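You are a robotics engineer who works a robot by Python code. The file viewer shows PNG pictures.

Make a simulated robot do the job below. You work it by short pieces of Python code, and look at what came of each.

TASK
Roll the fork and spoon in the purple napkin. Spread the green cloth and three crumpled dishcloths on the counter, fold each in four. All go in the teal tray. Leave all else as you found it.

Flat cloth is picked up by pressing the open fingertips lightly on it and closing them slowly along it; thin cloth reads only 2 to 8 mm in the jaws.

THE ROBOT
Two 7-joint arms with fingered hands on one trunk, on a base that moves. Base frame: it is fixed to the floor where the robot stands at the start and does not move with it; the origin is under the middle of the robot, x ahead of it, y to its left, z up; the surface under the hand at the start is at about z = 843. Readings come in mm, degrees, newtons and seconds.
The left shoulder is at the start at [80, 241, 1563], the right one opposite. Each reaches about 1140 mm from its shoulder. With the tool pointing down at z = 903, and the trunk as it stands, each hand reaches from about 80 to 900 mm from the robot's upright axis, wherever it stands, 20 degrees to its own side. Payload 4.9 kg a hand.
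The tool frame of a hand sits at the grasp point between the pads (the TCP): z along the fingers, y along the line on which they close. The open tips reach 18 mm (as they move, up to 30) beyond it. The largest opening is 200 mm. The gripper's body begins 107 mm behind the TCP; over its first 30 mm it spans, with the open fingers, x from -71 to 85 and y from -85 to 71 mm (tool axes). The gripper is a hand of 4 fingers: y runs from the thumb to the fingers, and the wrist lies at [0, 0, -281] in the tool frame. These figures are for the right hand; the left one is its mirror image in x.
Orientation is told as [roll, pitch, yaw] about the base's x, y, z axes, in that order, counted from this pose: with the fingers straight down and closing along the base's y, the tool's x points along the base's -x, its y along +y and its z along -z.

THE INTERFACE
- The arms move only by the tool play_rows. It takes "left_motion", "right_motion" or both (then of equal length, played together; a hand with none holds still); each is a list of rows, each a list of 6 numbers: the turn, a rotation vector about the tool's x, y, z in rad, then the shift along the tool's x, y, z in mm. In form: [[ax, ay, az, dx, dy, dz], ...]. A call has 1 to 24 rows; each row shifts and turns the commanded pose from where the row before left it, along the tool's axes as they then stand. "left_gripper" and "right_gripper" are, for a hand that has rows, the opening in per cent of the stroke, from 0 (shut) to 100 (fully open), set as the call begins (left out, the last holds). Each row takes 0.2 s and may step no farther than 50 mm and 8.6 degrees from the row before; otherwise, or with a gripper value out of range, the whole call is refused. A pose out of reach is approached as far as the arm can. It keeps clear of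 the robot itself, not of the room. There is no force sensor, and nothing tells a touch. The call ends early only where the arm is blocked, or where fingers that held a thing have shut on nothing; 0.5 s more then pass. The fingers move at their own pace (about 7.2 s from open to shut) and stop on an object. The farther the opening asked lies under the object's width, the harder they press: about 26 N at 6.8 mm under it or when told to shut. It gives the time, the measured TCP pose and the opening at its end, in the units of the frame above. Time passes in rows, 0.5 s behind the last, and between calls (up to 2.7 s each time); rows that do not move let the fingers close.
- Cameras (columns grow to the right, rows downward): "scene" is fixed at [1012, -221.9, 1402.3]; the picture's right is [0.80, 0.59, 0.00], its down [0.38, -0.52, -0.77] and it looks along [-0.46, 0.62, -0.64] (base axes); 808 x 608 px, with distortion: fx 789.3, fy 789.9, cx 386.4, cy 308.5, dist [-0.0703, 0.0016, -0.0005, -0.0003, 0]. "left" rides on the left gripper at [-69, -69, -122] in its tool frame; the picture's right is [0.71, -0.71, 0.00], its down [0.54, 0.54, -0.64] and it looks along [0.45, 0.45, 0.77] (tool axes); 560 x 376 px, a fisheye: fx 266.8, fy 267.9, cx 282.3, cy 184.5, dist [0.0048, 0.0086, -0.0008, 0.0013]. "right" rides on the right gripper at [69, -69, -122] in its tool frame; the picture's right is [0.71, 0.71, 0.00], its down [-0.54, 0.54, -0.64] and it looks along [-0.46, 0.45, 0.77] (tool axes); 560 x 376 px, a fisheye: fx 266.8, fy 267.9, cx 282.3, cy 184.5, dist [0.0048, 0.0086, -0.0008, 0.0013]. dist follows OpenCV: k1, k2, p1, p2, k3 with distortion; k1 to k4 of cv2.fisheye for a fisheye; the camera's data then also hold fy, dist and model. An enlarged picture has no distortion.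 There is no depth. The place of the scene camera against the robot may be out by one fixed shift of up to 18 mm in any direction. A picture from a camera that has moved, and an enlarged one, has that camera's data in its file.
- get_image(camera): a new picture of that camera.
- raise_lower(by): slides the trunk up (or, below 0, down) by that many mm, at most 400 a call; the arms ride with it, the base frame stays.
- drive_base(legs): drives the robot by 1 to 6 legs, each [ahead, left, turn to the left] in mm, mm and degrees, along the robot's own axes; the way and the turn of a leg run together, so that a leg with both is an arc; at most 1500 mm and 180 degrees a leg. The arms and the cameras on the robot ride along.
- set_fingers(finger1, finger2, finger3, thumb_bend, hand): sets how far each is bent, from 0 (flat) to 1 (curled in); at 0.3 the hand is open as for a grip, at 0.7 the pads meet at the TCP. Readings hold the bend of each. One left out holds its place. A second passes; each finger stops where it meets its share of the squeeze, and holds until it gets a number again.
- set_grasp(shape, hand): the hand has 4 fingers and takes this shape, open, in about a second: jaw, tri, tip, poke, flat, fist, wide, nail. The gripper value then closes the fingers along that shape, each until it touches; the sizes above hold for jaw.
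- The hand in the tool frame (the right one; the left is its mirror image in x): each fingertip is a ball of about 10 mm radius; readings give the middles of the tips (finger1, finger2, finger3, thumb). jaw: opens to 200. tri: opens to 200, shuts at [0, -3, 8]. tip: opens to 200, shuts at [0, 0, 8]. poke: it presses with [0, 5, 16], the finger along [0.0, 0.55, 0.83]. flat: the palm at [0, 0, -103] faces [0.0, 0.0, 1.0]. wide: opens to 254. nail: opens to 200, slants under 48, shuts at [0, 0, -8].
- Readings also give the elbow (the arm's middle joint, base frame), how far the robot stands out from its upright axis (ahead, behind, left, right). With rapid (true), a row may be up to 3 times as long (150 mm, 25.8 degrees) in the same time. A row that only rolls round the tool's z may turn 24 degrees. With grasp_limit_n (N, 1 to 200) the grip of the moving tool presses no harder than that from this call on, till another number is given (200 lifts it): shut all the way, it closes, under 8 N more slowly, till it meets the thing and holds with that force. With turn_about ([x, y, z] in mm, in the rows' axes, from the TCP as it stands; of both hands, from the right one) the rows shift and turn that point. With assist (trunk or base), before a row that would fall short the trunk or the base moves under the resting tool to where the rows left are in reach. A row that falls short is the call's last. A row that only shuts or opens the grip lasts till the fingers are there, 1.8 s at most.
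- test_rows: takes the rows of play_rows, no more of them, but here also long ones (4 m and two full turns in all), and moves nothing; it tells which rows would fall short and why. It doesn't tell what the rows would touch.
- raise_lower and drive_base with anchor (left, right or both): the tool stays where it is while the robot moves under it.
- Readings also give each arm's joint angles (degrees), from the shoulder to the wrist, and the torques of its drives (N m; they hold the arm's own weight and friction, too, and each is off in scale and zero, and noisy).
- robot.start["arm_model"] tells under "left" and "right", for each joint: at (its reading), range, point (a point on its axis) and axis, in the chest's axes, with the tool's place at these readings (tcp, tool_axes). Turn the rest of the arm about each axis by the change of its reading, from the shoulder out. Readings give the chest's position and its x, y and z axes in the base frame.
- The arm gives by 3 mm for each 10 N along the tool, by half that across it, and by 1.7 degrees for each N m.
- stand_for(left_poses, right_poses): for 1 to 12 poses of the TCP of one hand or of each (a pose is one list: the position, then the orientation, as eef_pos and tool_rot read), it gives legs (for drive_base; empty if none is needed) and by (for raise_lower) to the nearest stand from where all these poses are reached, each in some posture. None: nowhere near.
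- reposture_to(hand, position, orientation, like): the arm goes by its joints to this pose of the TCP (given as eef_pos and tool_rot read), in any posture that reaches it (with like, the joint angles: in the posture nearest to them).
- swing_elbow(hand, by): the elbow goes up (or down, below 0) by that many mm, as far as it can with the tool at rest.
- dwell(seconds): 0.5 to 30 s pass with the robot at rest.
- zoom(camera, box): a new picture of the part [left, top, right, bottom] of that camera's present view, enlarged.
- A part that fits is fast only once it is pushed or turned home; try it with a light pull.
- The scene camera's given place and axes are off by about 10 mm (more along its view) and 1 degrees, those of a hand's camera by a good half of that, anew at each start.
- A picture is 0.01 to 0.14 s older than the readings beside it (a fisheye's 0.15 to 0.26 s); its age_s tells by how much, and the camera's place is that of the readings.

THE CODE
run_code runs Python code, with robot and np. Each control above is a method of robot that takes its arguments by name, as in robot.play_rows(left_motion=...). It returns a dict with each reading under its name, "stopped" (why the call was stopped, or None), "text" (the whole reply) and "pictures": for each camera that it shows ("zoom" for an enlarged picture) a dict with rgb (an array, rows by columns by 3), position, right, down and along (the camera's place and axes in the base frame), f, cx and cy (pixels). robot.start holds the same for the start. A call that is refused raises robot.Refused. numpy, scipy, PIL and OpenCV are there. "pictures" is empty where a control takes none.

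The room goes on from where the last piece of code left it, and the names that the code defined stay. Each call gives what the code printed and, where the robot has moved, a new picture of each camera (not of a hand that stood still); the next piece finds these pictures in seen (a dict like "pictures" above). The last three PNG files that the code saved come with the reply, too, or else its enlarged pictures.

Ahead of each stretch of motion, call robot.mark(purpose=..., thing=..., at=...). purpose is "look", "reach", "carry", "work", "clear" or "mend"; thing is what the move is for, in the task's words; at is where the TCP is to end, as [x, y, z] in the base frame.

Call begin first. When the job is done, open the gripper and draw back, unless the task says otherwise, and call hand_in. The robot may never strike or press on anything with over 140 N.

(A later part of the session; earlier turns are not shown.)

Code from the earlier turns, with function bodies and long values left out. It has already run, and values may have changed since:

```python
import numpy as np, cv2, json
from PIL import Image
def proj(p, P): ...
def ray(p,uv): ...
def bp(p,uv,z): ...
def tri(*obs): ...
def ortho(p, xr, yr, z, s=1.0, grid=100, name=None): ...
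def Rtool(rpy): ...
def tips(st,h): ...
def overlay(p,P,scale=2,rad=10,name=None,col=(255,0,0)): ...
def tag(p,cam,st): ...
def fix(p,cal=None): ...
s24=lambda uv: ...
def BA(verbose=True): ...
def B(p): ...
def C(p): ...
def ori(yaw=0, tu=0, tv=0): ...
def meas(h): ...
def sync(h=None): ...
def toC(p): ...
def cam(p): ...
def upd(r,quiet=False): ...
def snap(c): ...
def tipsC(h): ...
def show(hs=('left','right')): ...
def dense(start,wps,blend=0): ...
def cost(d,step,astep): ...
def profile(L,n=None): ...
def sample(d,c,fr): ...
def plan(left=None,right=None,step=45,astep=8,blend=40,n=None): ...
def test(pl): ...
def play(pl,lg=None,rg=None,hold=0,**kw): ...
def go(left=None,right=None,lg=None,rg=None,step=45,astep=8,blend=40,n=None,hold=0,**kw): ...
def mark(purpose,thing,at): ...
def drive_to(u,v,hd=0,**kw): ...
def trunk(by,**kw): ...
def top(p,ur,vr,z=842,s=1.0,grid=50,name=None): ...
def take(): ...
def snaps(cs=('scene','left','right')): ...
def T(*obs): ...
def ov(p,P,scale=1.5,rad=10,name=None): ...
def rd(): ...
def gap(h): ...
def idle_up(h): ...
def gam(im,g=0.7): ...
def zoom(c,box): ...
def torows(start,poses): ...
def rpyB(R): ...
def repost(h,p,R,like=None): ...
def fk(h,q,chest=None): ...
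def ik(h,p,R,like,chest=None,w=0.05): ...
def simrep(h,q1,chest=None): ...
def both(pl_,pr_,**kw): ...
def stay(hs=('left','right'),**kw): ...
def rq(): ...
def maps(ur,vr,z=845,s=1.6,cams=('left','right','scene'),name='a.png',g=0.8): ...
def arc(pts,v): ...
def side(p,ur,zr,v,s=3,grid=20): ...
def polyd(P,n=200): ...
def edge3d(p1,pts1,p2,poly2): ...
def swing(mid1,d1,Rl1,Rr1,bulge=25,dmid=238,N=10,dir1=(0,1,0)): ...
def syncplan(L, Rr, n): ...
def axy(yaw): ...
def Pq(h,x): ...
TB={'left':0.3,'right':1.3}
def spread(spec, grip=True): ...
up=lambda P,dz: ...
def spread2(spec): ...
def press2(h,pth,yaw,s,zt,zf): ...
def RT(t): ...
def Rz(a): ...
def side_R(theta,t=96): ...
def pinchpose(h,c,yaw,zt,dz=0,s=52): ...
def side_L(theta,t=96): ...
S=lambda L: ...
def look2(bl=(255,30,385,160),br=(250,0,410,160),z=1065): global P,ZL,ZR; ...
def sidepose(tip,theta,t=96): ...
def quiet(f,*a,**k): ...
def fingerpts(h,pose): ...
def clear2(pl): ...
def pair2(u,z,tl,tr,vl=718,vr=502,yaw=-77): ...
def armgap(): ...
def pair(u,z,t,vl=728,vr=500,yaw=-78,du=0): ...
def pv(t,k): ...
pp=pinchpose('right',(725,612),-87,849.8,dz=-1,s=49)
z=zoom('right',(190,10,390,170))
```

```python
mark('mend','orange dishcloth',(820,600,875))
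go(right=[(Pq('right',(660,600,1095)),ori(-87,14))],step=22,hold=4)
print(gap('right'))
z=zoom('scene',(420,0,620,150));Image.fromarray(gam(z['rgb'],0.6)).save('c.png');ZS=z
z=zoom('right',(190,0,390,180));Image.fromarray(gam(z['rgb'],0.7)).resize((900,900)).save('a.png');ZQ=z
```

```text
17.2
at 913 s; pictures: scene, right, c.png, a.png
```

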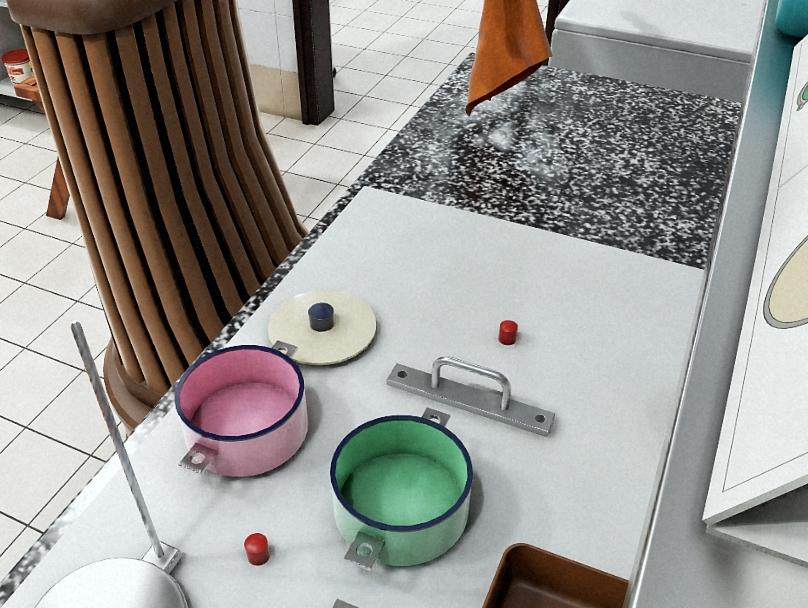

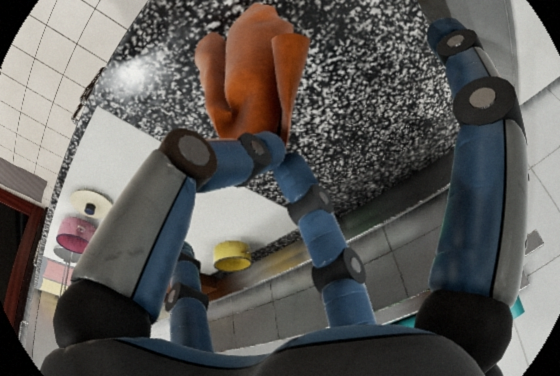

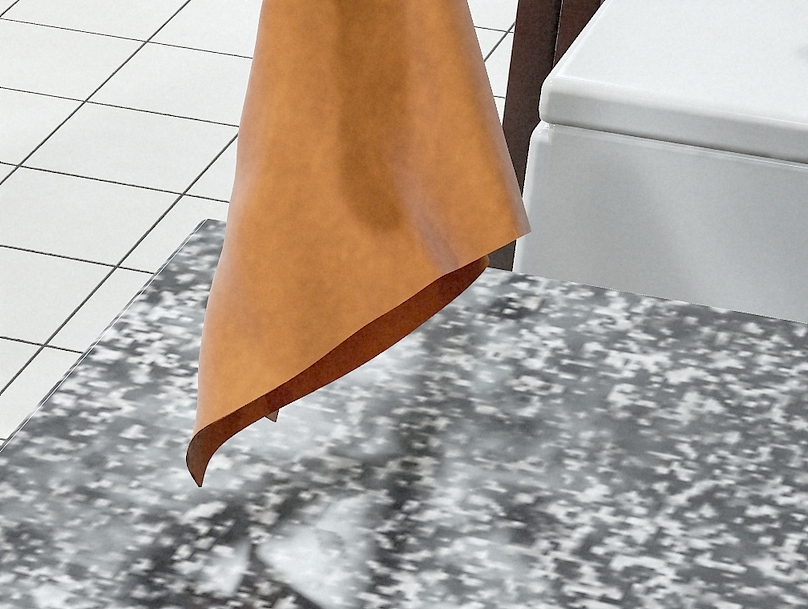

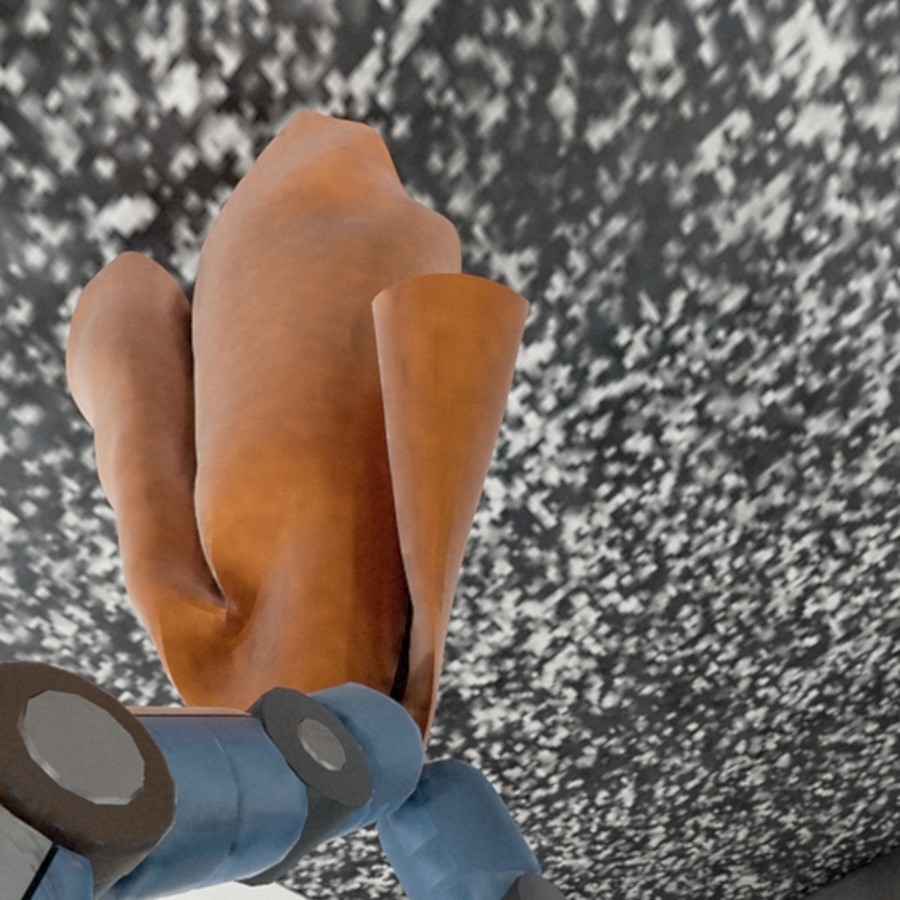

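```python
W=[(Pq('right',(690,605,1050)),ori(-87,12)),(Pq('right',(790,610,950)),ori(-87,4)),(Pq('right',(868,612,882)),ori(-87,0))]
pl=plan(right=W,step=24,blend=30)
r=test(pl)
if 'short' not in r['text']:
    play(pl)
    go(right=[(Pq('right',(872,612,895)),ori(-87,0))],rg=19,step=6)
    go(right=[(Pq('right',(850,590,950)),ori(-85,0)),(Pq('right',(780,520,1010)),ori(-80,0))],step=30,blend=20)
    P=maps((560,940),(440,800),z=846,s=2,cams=('right','scene'))
    z=zoom('scene',(430,30,690,210));Image.fromarray(gam(z['rgb'],0.7)).save('c.png')
```

```text
every row is in reach
right fingertips at the last pose, as now bent (base frame): [[684.0, 896.0, 879.0], [720.0, 787.0, 876.0], [748.0, 667.0, 881.0], [703.0, 782.0, 877.0]]
at 923 s; pictures: scene, right, a.png, c.png
```

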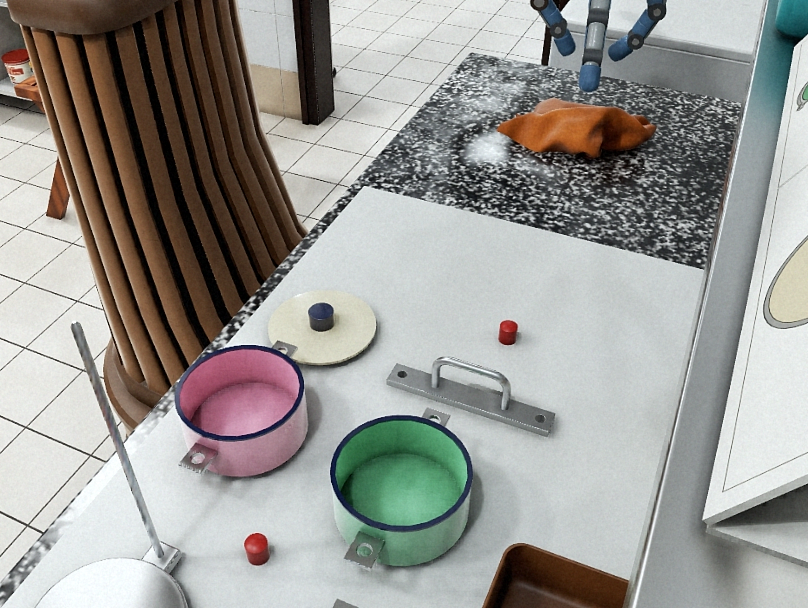

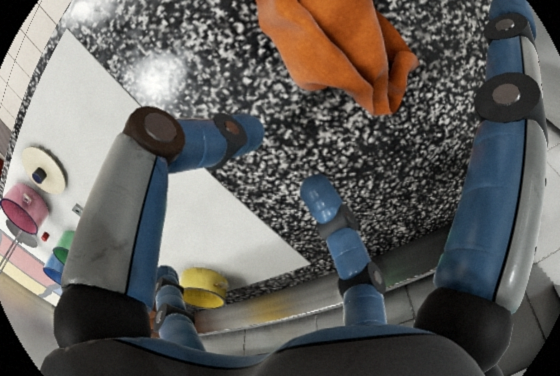

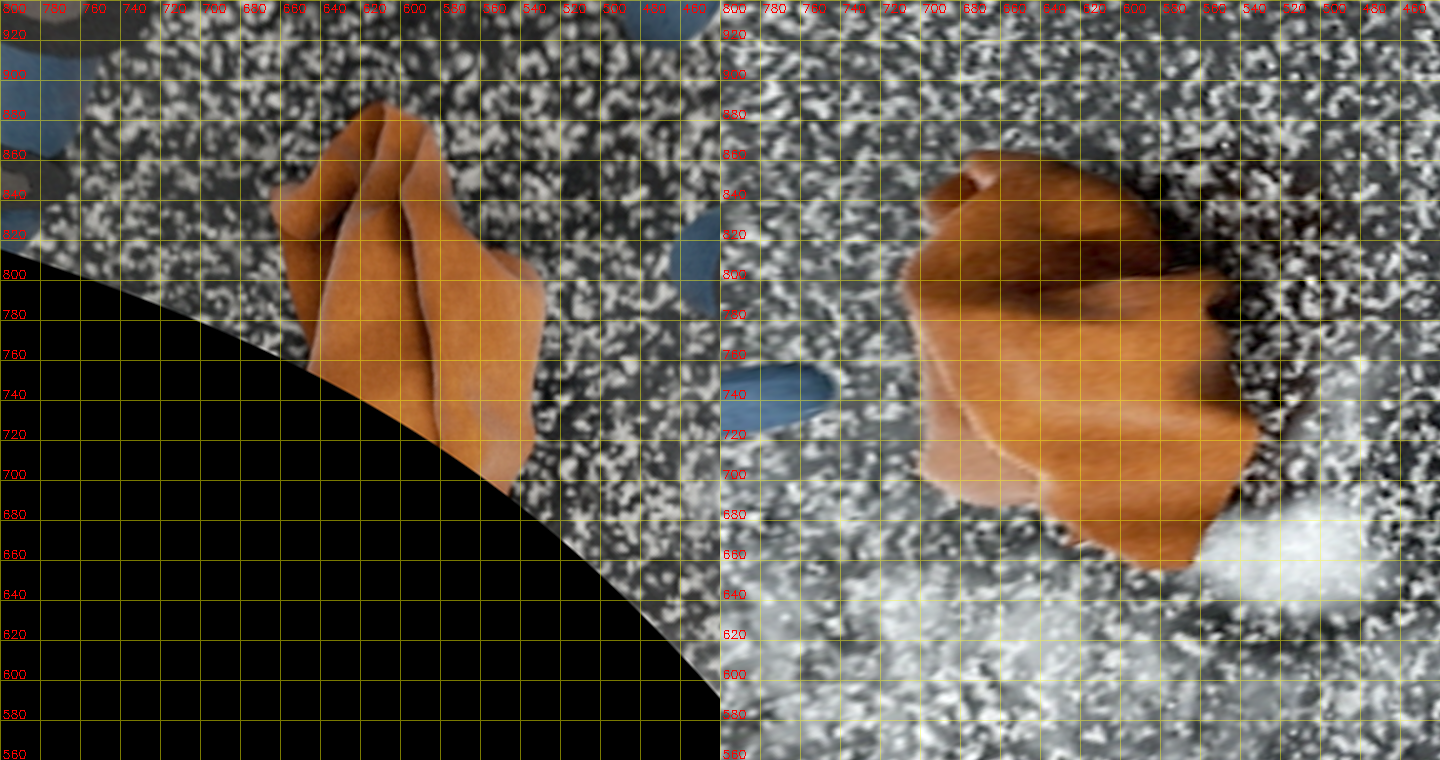

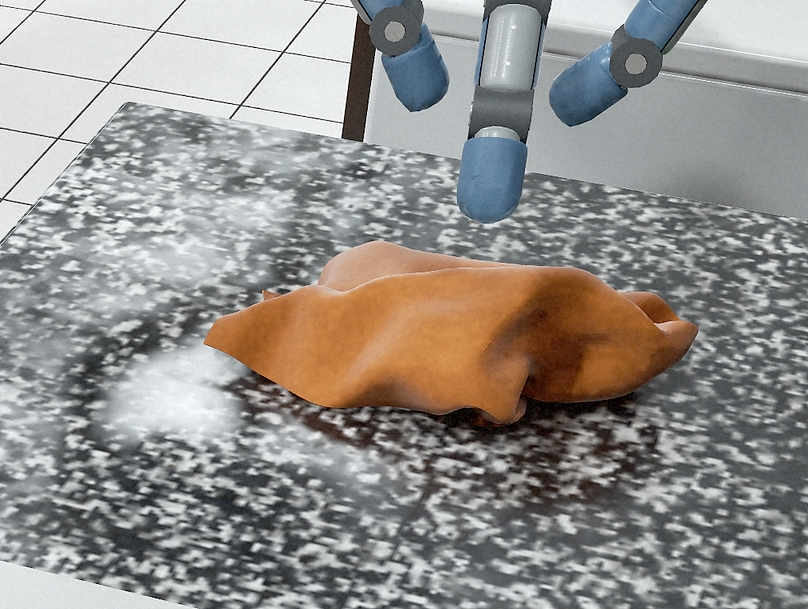

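```python
pl=plan(left=[(Pq('left',(600,750,1030)),ori(-85,10)),(Pq('left',(625,600,960)),ori(-90,6))],right=[(Pq('right',(740,400,1070)),ori(-82,10,15)),(Pq('right',(700,290,1110)),ori(-84,14,25))],step=40,blend=60)
r=test(pl);print(clear2(pl).min())
if 'short' not in r['text']:
    mark('reach','orange dishcloth',(680,580,858))
    play(pl,lg=19,hold=1)
    P=maps((600,900),(480,740),z=846,s=2.4,cams=('left','scene'))
    ZA=zoom('left',(180,20,400,240));Image.fromarray(gam(ZA['rgb'],0.7)).resize((900,900)).save('b.png')
    ZS=zoom('scene',(480,80,600,170));Image.fromarray(gam(ZS['rgb'],0.7)).save('c.png')
```

```text
every row is in reach
left fingertips at the last pose, as now bent (base frame): [[512.0, 579.0, 973.0], [513.0, 729.0, 955.0], [449.0, 864.0, 973.0], [454.0, 715.0, 949.0]]
right fingertips at the last pose, as now bent (base frame): [[566.0, 553.0, 1180.0], [647.0, 445.0, 1113.0], [668.0, 304.0, 1066.0], [593.0, 431.0, 1096.0]]
166.0
at 926 s; pictures: scene, right, left, a.png, b.png, c.png
```

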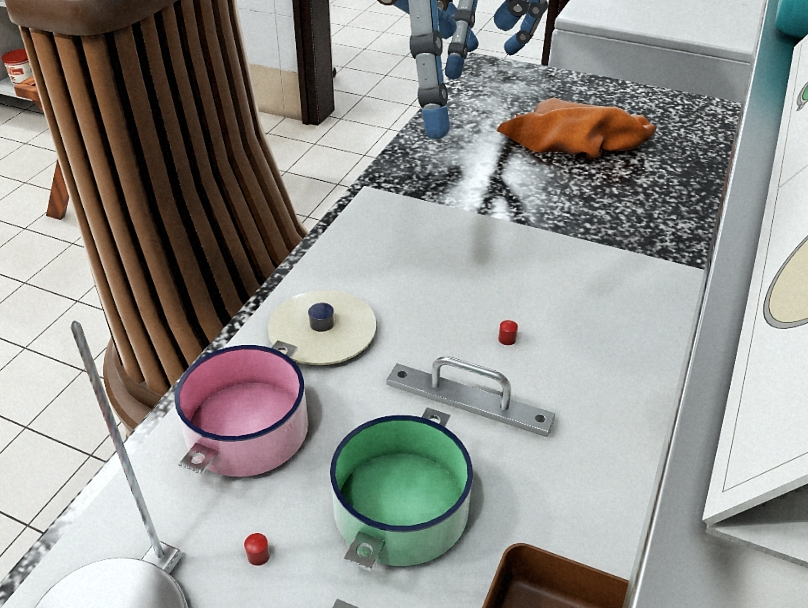

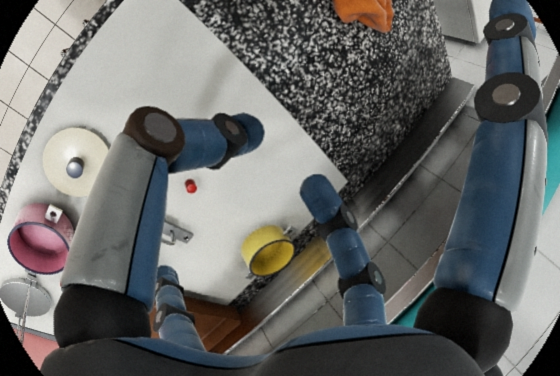

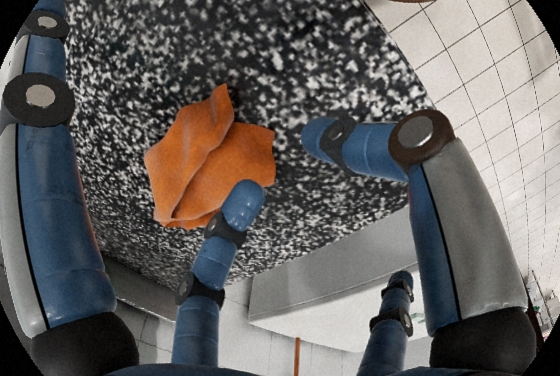

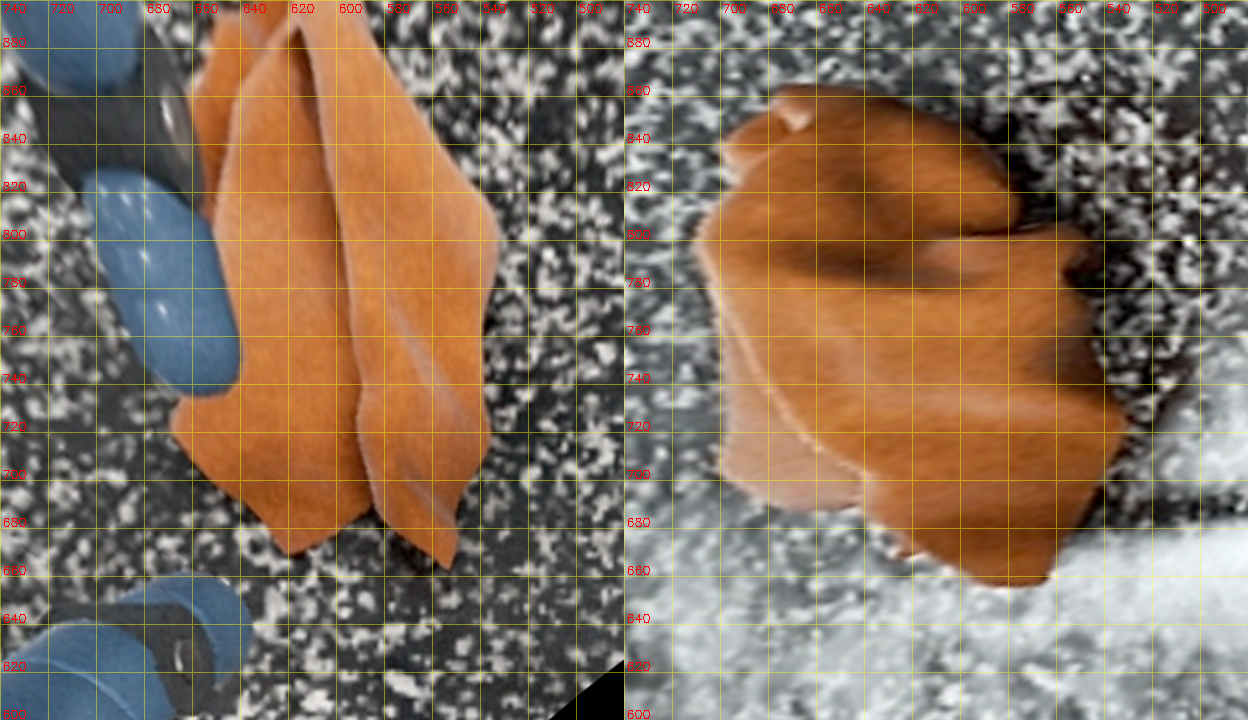

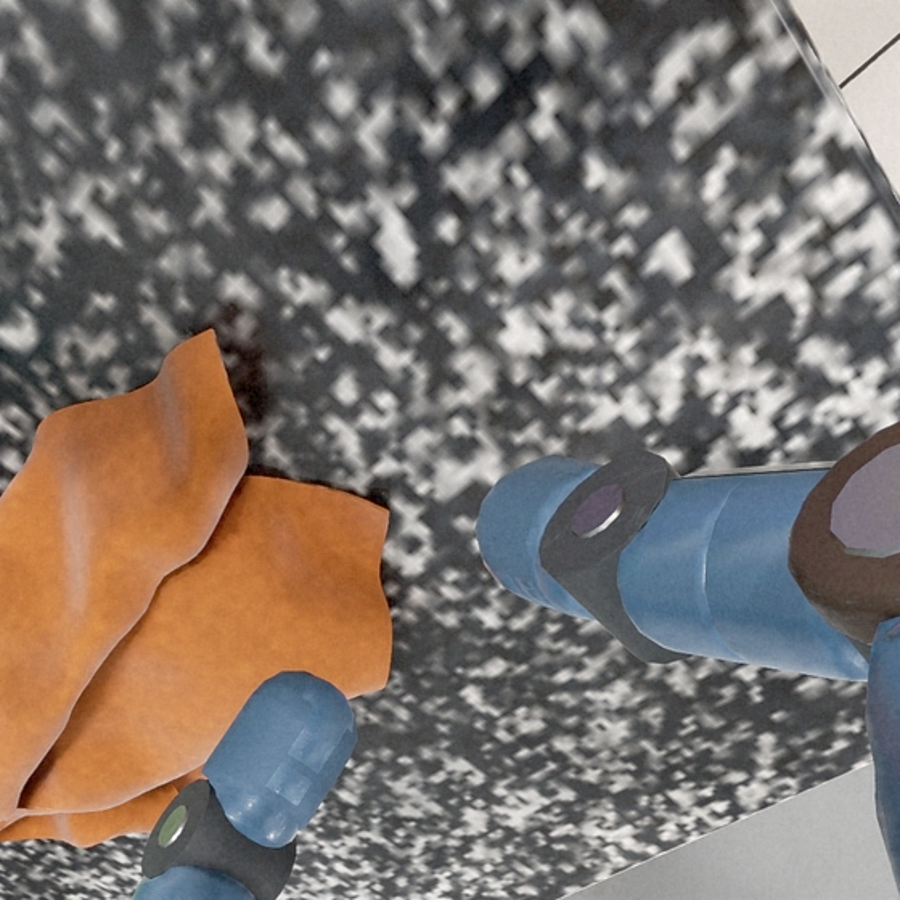

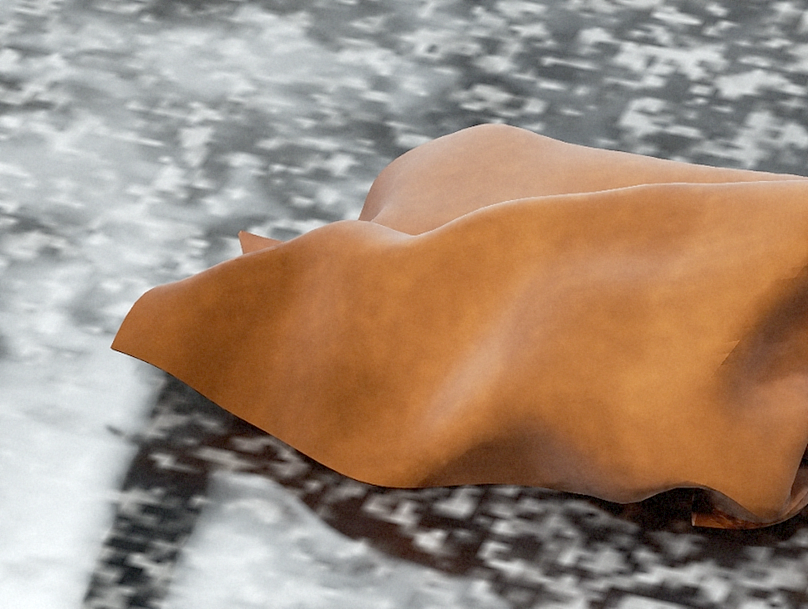

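```python
k=560/900
print('A',T((ZA,(388*k,510*k)),(ZS,(240,232))));print('B',T((ZA,(214*k,328*k)),(ZS,(111,348))))
print('crest',T((ZA,(391*k,650*k)),(ZS,(495,125))))
for yl,yr,d in[(-60,-60,185),(-55,-55,185),(-65,-65,195),(-50,-60,180)]:
    print(yl,yr,d,clear2({'left':[(np.array([680,560+d,885.]),ori(yl))],'right':[(np.array([695,560,858.]),ori(yr))]}))
```

```text
A (array([668.1, 620.9, 848. ]), array([0.4, 0.4]))
B (array([660. , 554. , 851.3]), array([0.1, 0.1]))
crest (array([707.7, 659.9, 857.8]), array([8.1, 8.1]))
-60 -60 185 [48.]
-55 -55 185 [48.]
-65 -65 195 [60.]
-50 -60 180 [41.]
at 926 s; pictures: none, as the robot has not moved
```

```python
pp=pinchpose('left',(708,620),-92,849.6,dz=1,s=57)
mark('reach','orange dishcloth',pp[0])
go(left=[up(pp,55),up(pp,25),pp],step=16,blend=15,hold=1)
print(tipsC('left').round(1)[[1,3]])
z=zoom('left',(150,30,410,250));Image.fromarray(gam(z['rgb'],0.8)).save('b.png')
stay(('left',),lg=0,grasp_limit_n=12)
print(gap('left'));print(tipsC('left').round(1)[[1,3]])
z=zoom('left',(150,30,410,250));Image.fromarray(gam(z['rgb'],0.8)).save('a.png')
z=zoom('scene',(460,60,620,180));Image.fromarray(gam(z['rgb'],0.7)).save('c.png')
```

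```text
[[739.  619.2 853.1]
 [683.9 621.  851. ]]
18.6
[[721.7 619.  853.2]
 [703.2 620.1 851.4]]
at 931 s; pictures: scene, left, b.png, a.png, c.png
```

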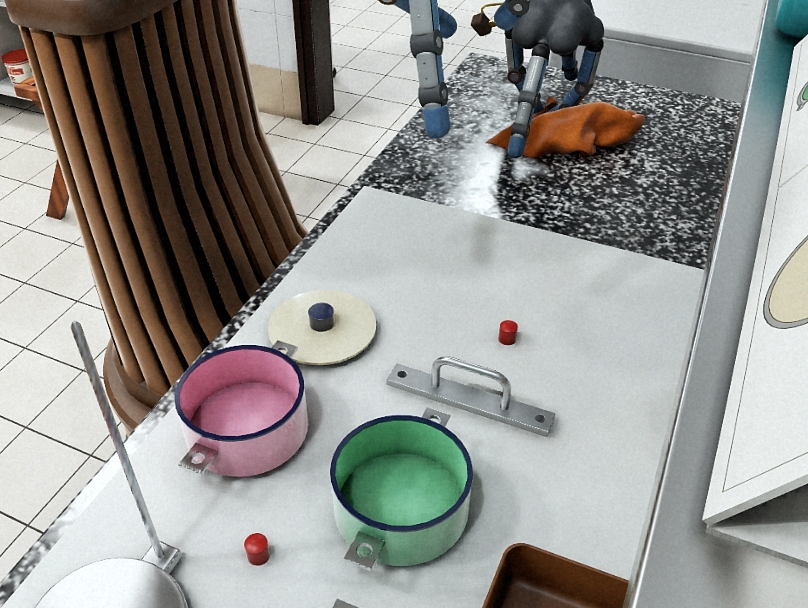

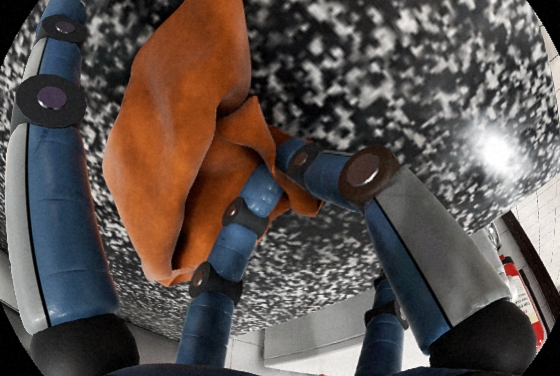

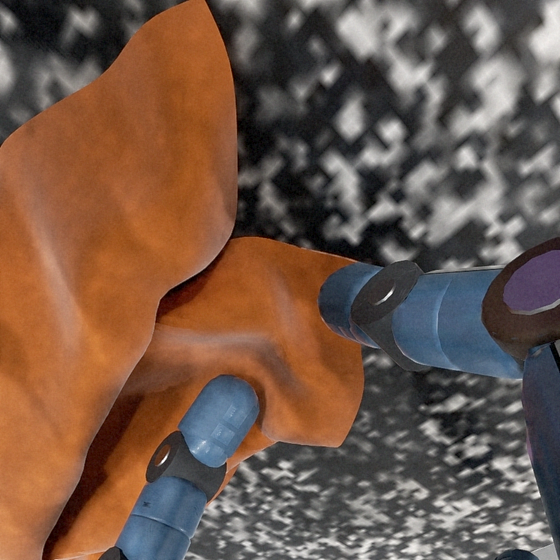

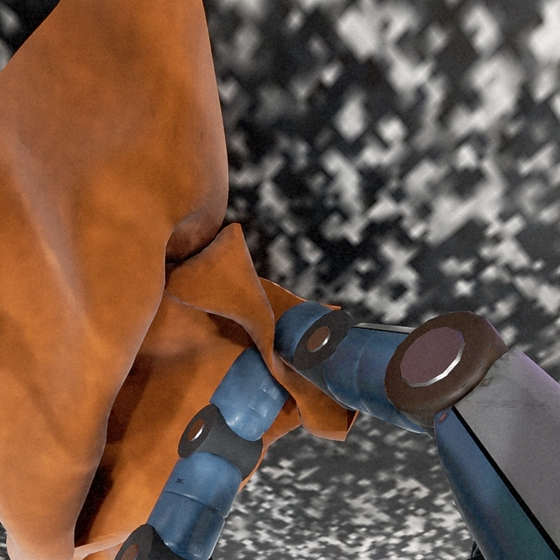

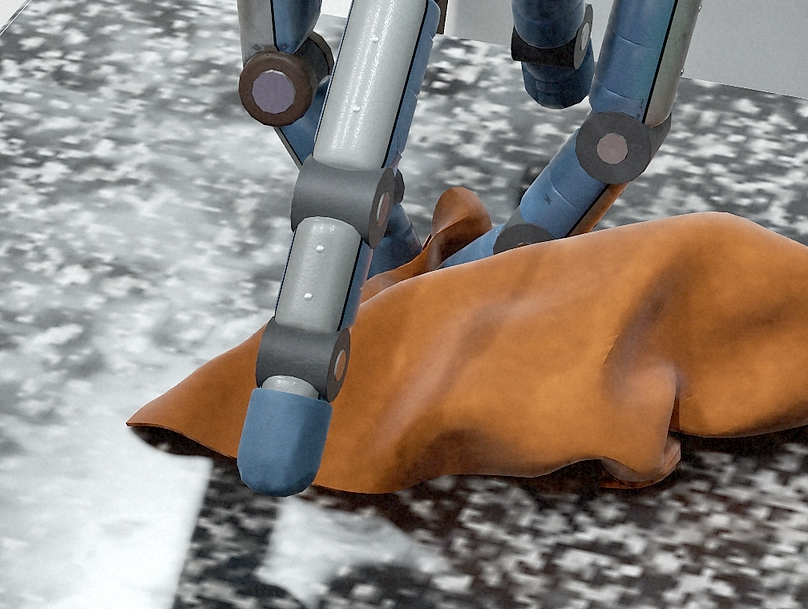

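```python
mark('work','orange dishcloth',(690,745,885))
go(left=[(Pq('left',(700,640,885)),ori(-90)),(Pq('left',(680,745,885)),ori(-76))],right=[(Pq('right',(660,400,1040)),ori(-70,6,8))],step=20,blend=20,hold=1)
print(gap('left'))
P=maps((580,900),(440,800),z=846,s=2,cams=('left','scene'))
ZS=zoom('scene',(440,40,660,200));Image.fromarray(gam(ZS['rgb'],0.7)).save('c.png')
```

```text
18.6
at 934 s; pictures: scene, right, left, a.png, c.png
```

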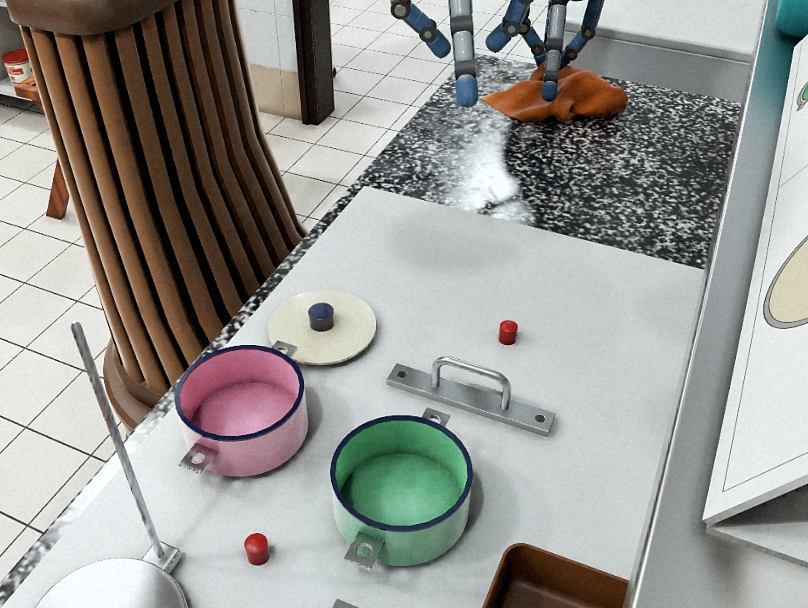

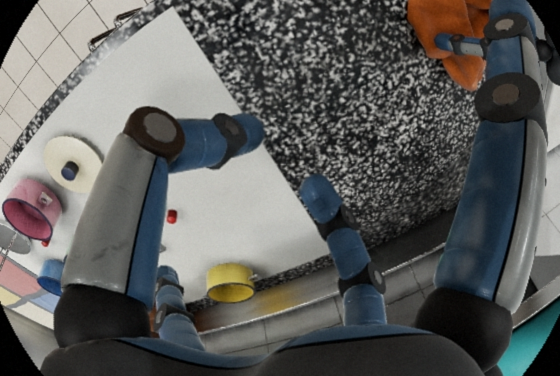

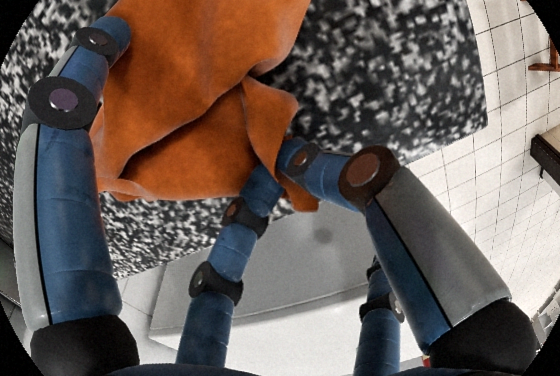

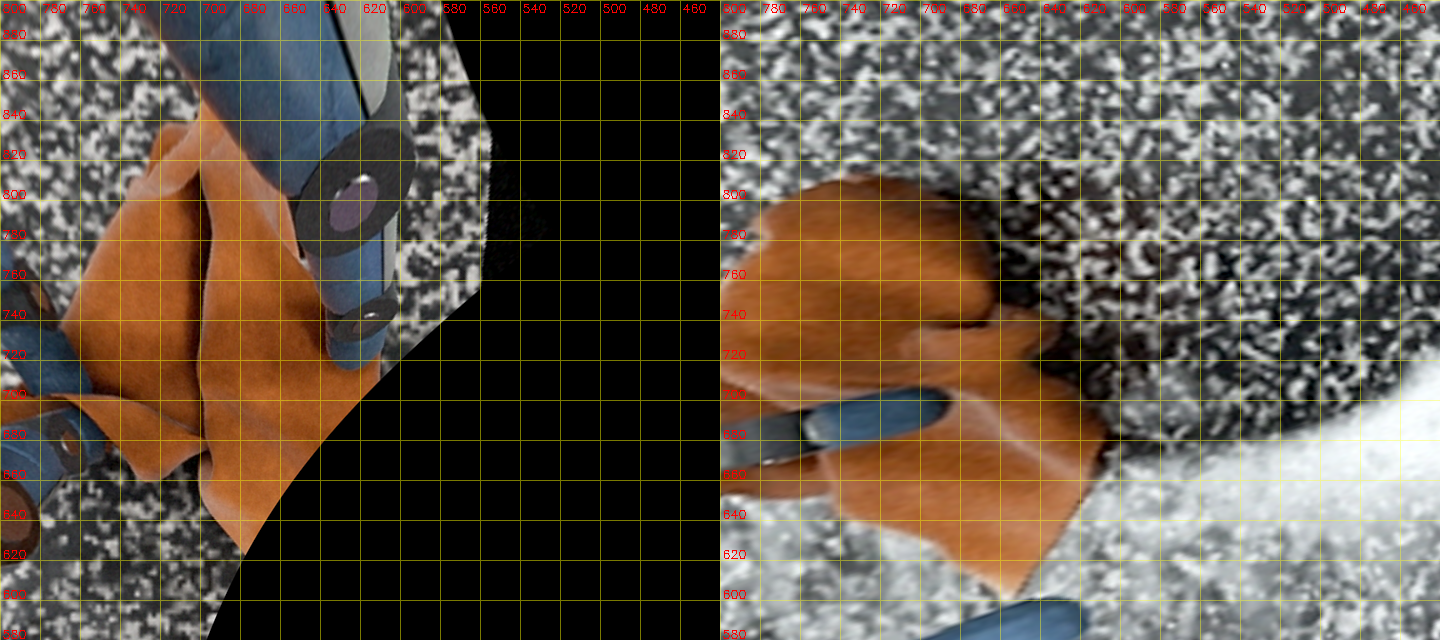

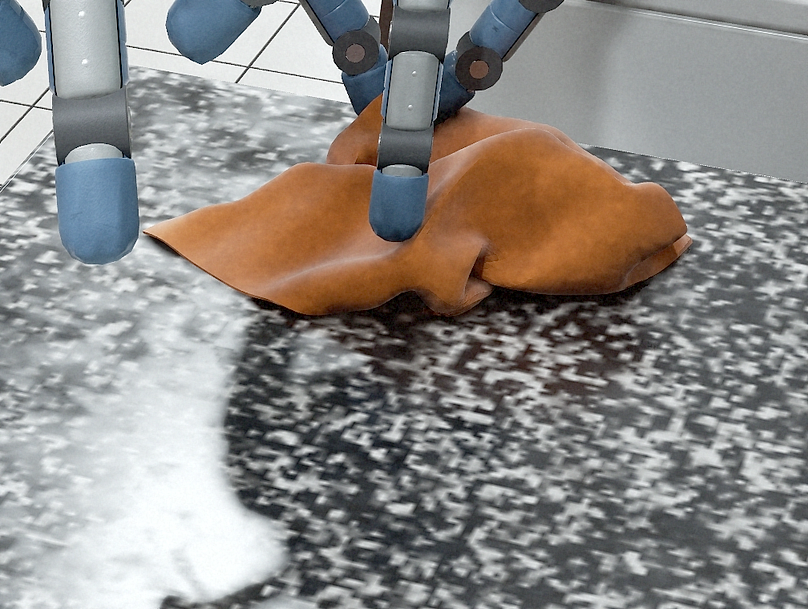

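```python
tgt=(Pq('right',(740,510,1050)),side_R(88,96))
pl=plan(left=[(Pq('left',(700,730,1050)),ori(-65,12)),(Pq('left',(755,700,1292)),ori(-45,24))],right=[(Pq('right',(690,400,1090)),ori(-86,10,50)),tgt],step=32,blend=80)
r=test(pl);print(len(pl['left']),clear2(pl).min())
if 'short' not in r['text']:
    mark('mend','orange dishcloth',(755,700,1292))
    play(pl,rg=9,hold=6)
    show();print(gap('left'))
    look2(bl=(250,0,420,170),br=(230,0,420,190))
```

```text
every row is in reach
left fingertips at the last pose, as now bent (base frame): [[679.0, 784.0, 1320.0], [594.0, 856.0, 1288.0], [492.0, 915.0, 1253.0], [586.0, 840.0, 1281.0]]
right fingertips at the last pose, as now bent (base frame): [[615.0, 630.0, 1196.0], [638.0, 671.0, 1053.0], [612.0, 660.0, 905.0], [581.0, 660.0, 1053.0]]
15 148.0
left tcp [ 756.6  699.8 1292.2] err [-0.4 -0.9 -0.2] 0.5 w 0.0 tip q [-73.5, 15.9, 68.8, 135.8, -17.4, -115.3, 35.9] elbow [ 342.  654. 1262.]
right tcp [ 739.6  510.3 1051.5] err [ 0.1 -0.5  1.2] 0.4 w 17.8 tip q [53.0, 21.8, -80.6, 51.5, 128.4, -81.1, -34.4] elbow [ 401.  178. 1275.]
t 939.2 base [186. 534.] -0.5 chest z 1687.5
18.6
[ 667.  387. 1105.] [ 710.  610. 1396.]
at 940 s; pictures: scene, right, left, a.png, b.png, c.png
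```

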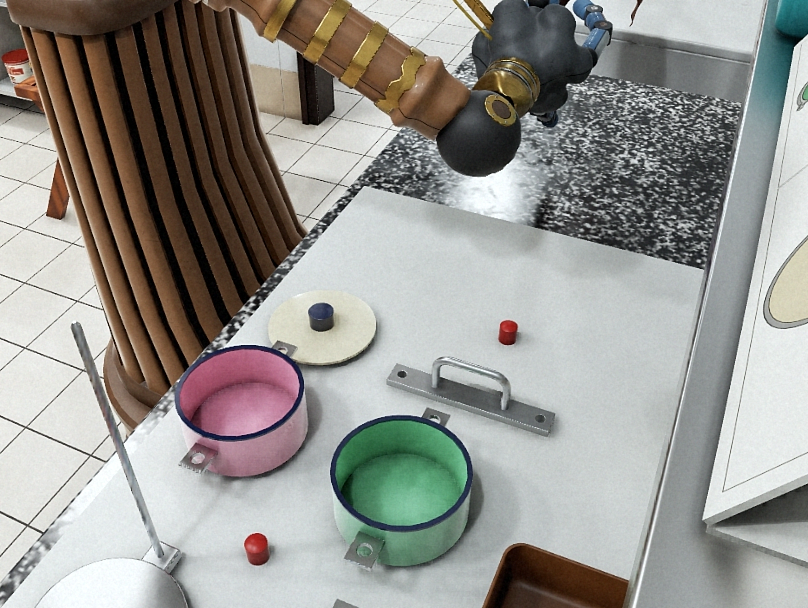

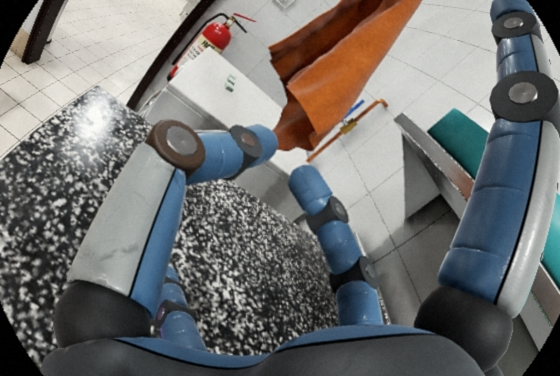

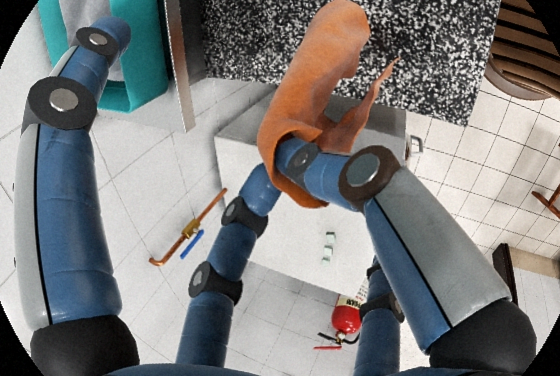

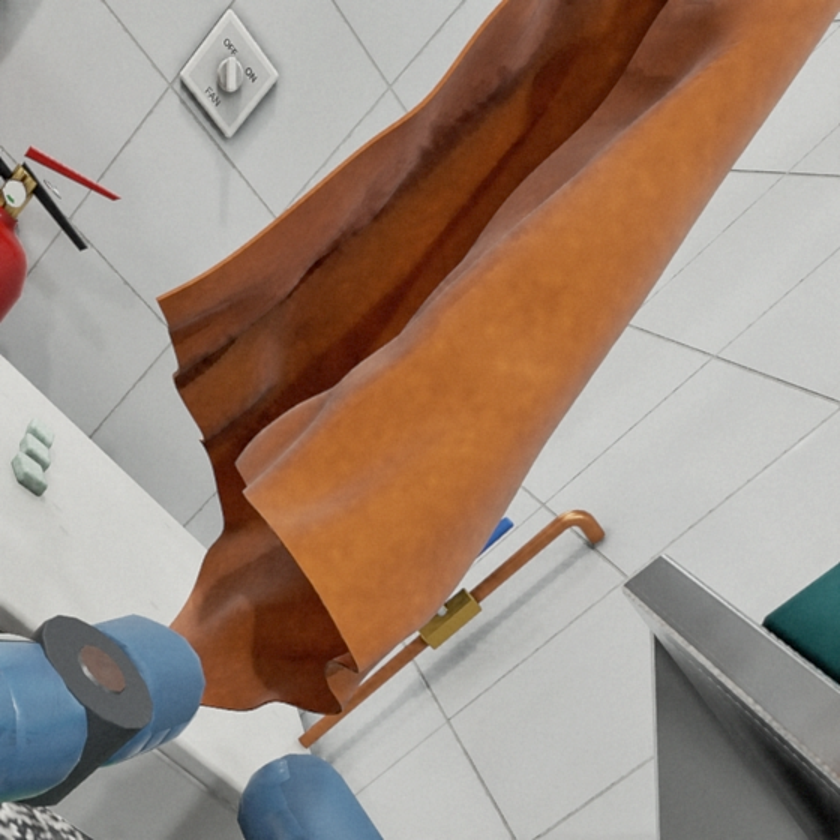

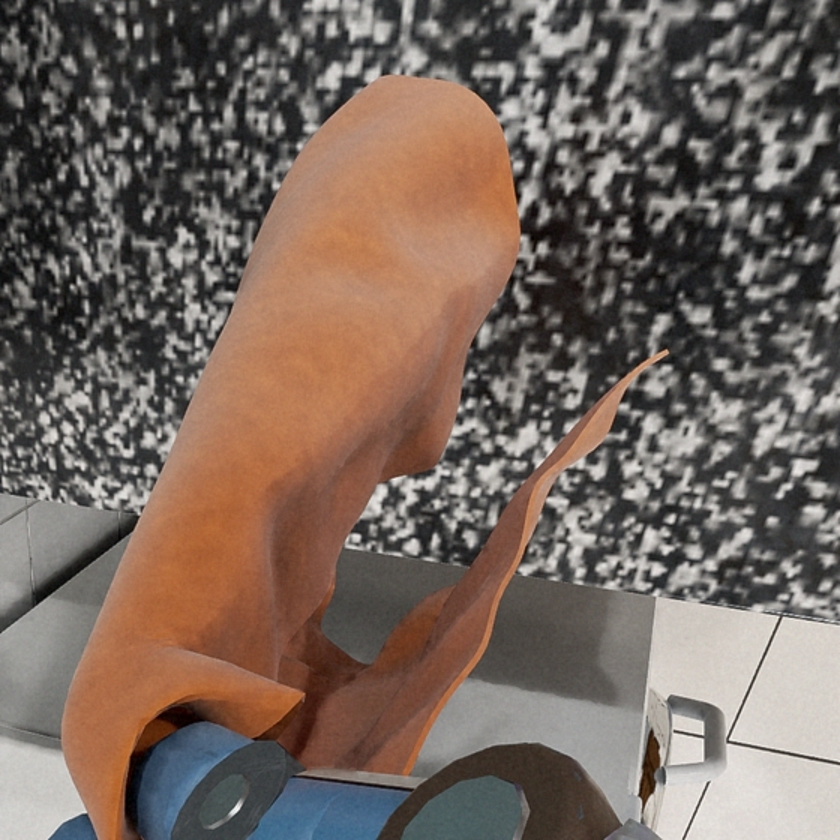

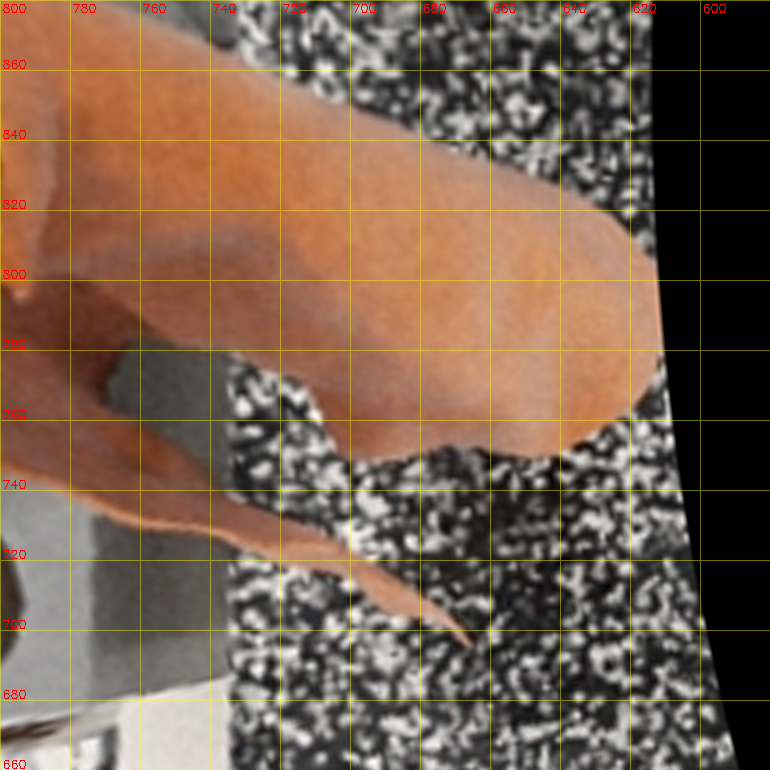

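```python
show()
```

```text
left tcp [ 756.6  699.8 1292.2] err [-0.4 -0.9 -0.2] 0.5 w 0.0 tip q [-73.5, 15.9, 68.8, 135.8, -17.4, -115.3, 35.9] elbow [ 342.  654. 1262.]
right tcp [ 739.6  510.3 1051.5] err [ 0.1 -0.5  1.2] 0.4 w 17.8 tip q [53.0, 21.8, -80.6, 51.5, 128.4, -81.1, -34.4] elbow [ 401.  178. 1275.]
t 939.2 base [186. 534.] -0.5 chest z 1687.5
at 940 s; pictures: none, as the robot has not moved
```

```python
P=snaps(('scene','left','right'))
Image.fromarray(gam(P['scene']['rgb'],0.9)).save('a.png')
Image.fromarray(gam(P['left']['rgb'],0.9)).resize((1120,752)).save('b.png')
Image.fromarray(gam(P['right']['rgb'],0.9)).resize((1120,752)).save('c.png')
print(TB)
```

```text
{'left': 0.3, 'right': 1.3}
at 942 s; pictures: a.png, b.png, c.png
```

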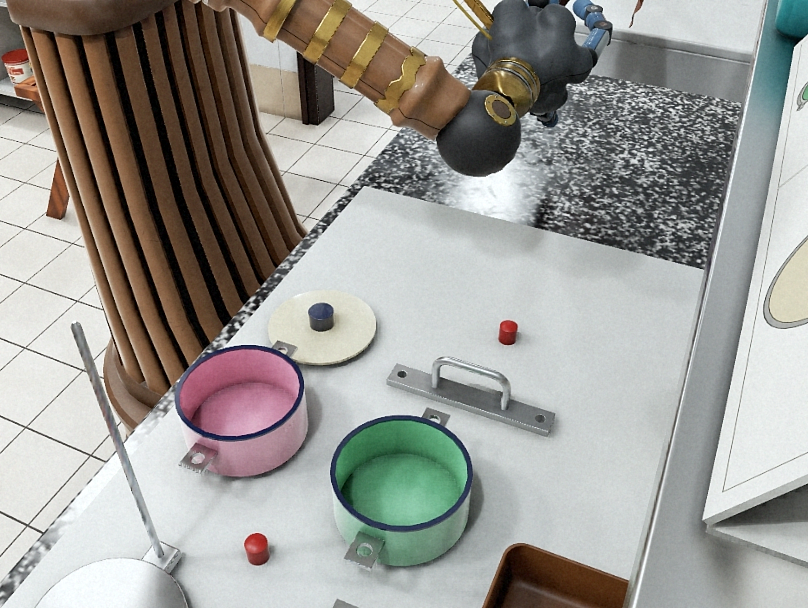

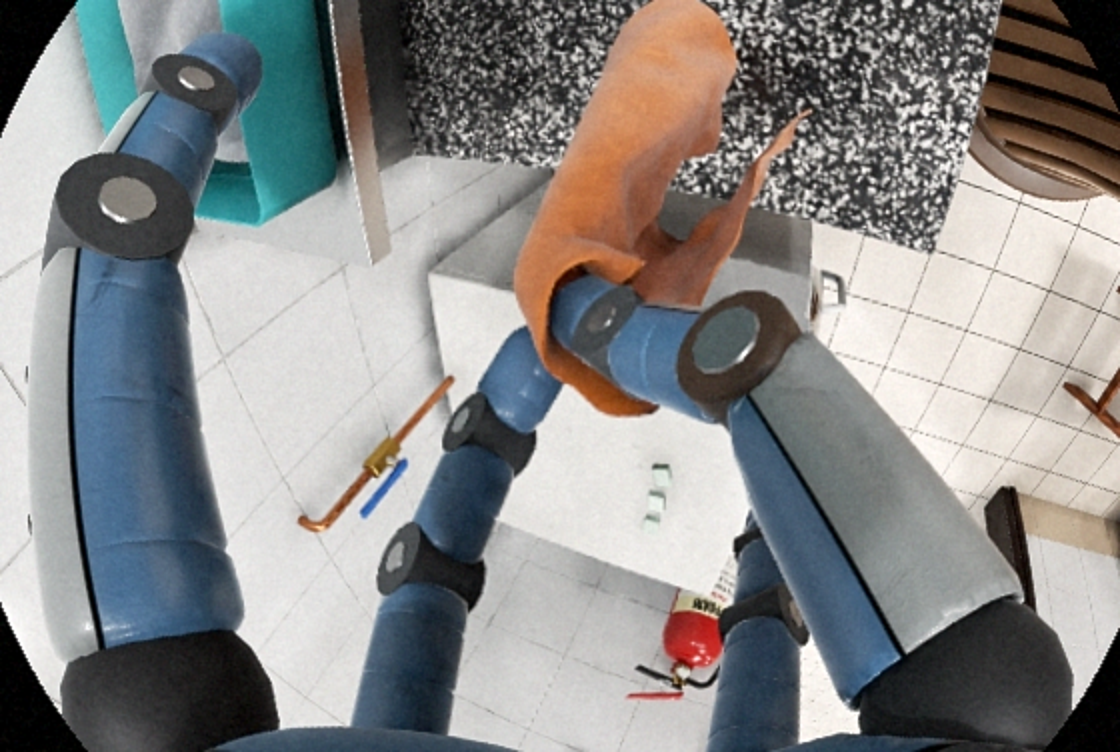

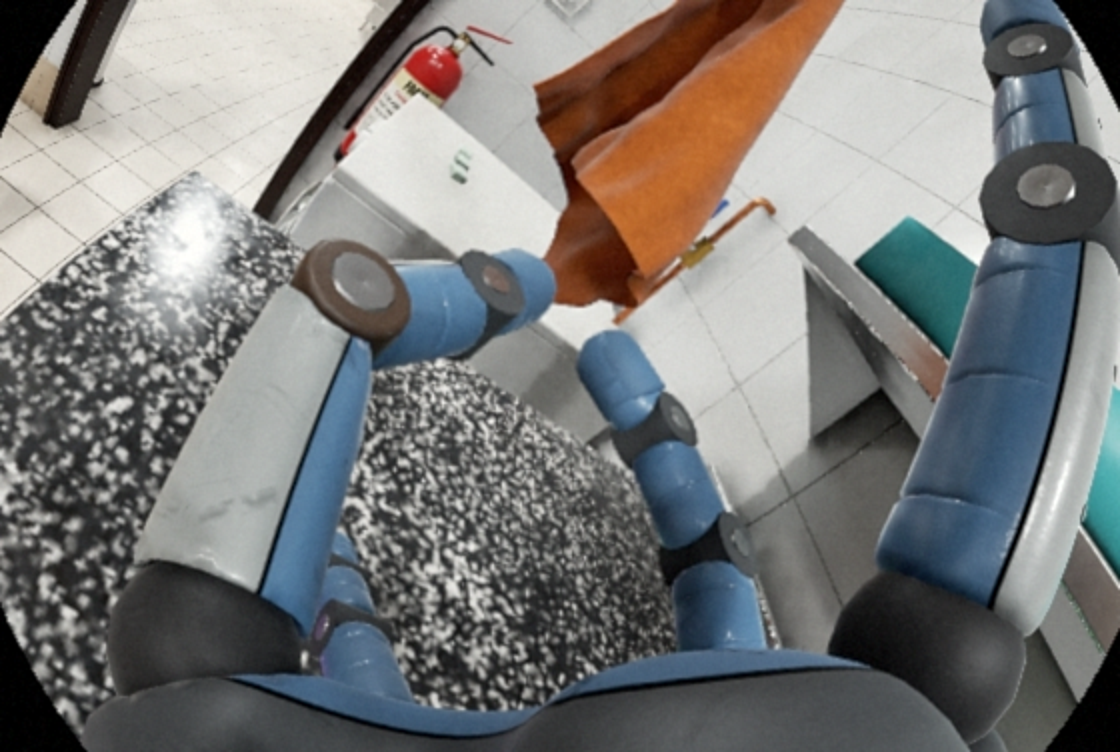

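```python
am=robot.start['arm_model']
print([(j['range']) for j in am['left']['joints']] if isinstance(am['left'],dict) and 'joints' in am['left'] else am['left'])
for yw in (103,80,60):
    W=[(Pq('left',(720,705,1260)),ori(0,24)),(Pq('left',(640,715,1140)),ori(yw,24))]+[(Pq('left',(u,718,z)),ori(yw,t)) for u,z,t in ((492,1112,19),(486,1068,15),(600,1008,10),(700,945,5),(785,893,0),(822,873,-5))]
    r=quiet(test,plan(left=W,n=24)); print(yw, r['text'][:400])
```

```text
{'at': [18.2, 5.7, 6.0, 109.4, -0.59, -114.94, 65.57], 'range': [[-107.0, 107.0], [-66.0, 124.0], [-147.0, 147.0], [2.0, 147.0], [-164.0, 164.0], [-115.0, 115.0], [-172.0, 172.0]], 'point': [[73.8, 239.9, 110.9], [74.2, 239.9, 0.6], [87.4, 244.2, -132.9], [155.6, 271.0, -440.0], [280.6, 327.4, -421.0], [511.6, 432.5, -301.1], [512.0, 432.6, -371.1]], 'axis': [[-0.0037, -0.0006, 1.0], [0.3124, -0.95, 0.0006], [-0.098, -0.0317, 0.9947], [0.4095, -0.9122, 0.0113], [-0.8229, -0.3747, -0.4271], [0.4135, -0.9105, 0.0021], [-0.0063, -0.0006, 1.0]], 'slides': [False, False, False, False, False, False, False], 'tcp': [513.4, 432.7, -581.8], 'tool_axes': [[-1.0, 0.0, -0.0063], [0.0, 1.0, 0.0006], [0.0063, 0.0006, -1.0]]}
103 left hand would fall short: row 16, 17, 18 (row 16: the arm would meet the robot's body; short by 4.0 mm and 0.0 degrees; another posture of the arm reaches the last pose; with assist the robot looks for a place from which the rows are in reach)
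left fingertips at the last pose, as now bent (base frame): [[600.0, 983.0, 870.0], [640.0, 875.0, 867.0], [702.0, 768.0, 867.0], [657.0, 883.0, 864.0]]
80 left hand would fall short: row 15, 16, 17 (row 15: the arm would meet the robot's body; short by 4.0 mm and 0.0 degrees; another posture of the arm reaches the last pose; with assist the robot looks for a place from which the rows are in reach)
left fingertips at the last pose, as now bent (base frame): [[644.0, 995.0, 866.0], [639.0, 879.0, 866.0], [655.0, 757.0, 871.0], [658.0, 880.0, 864.0]]
60 left hand would fall short: row 15, 16 (row 15: the arm would meet the robot's body; short by 40.0 mm and 1.0 degrees; another posture of the arm reaches the last pose; with assist the robot looks for a place from which the rows are in reach)
left fingertips at the last pose, as now bent (base frame): [[683.0, 989.0, 863.0], [639.0, 882.0, 866.0], [612.0, 762.0, 875.0], [657.0, 877.0, 864.0]]
at 942 s; pictures: scene
```

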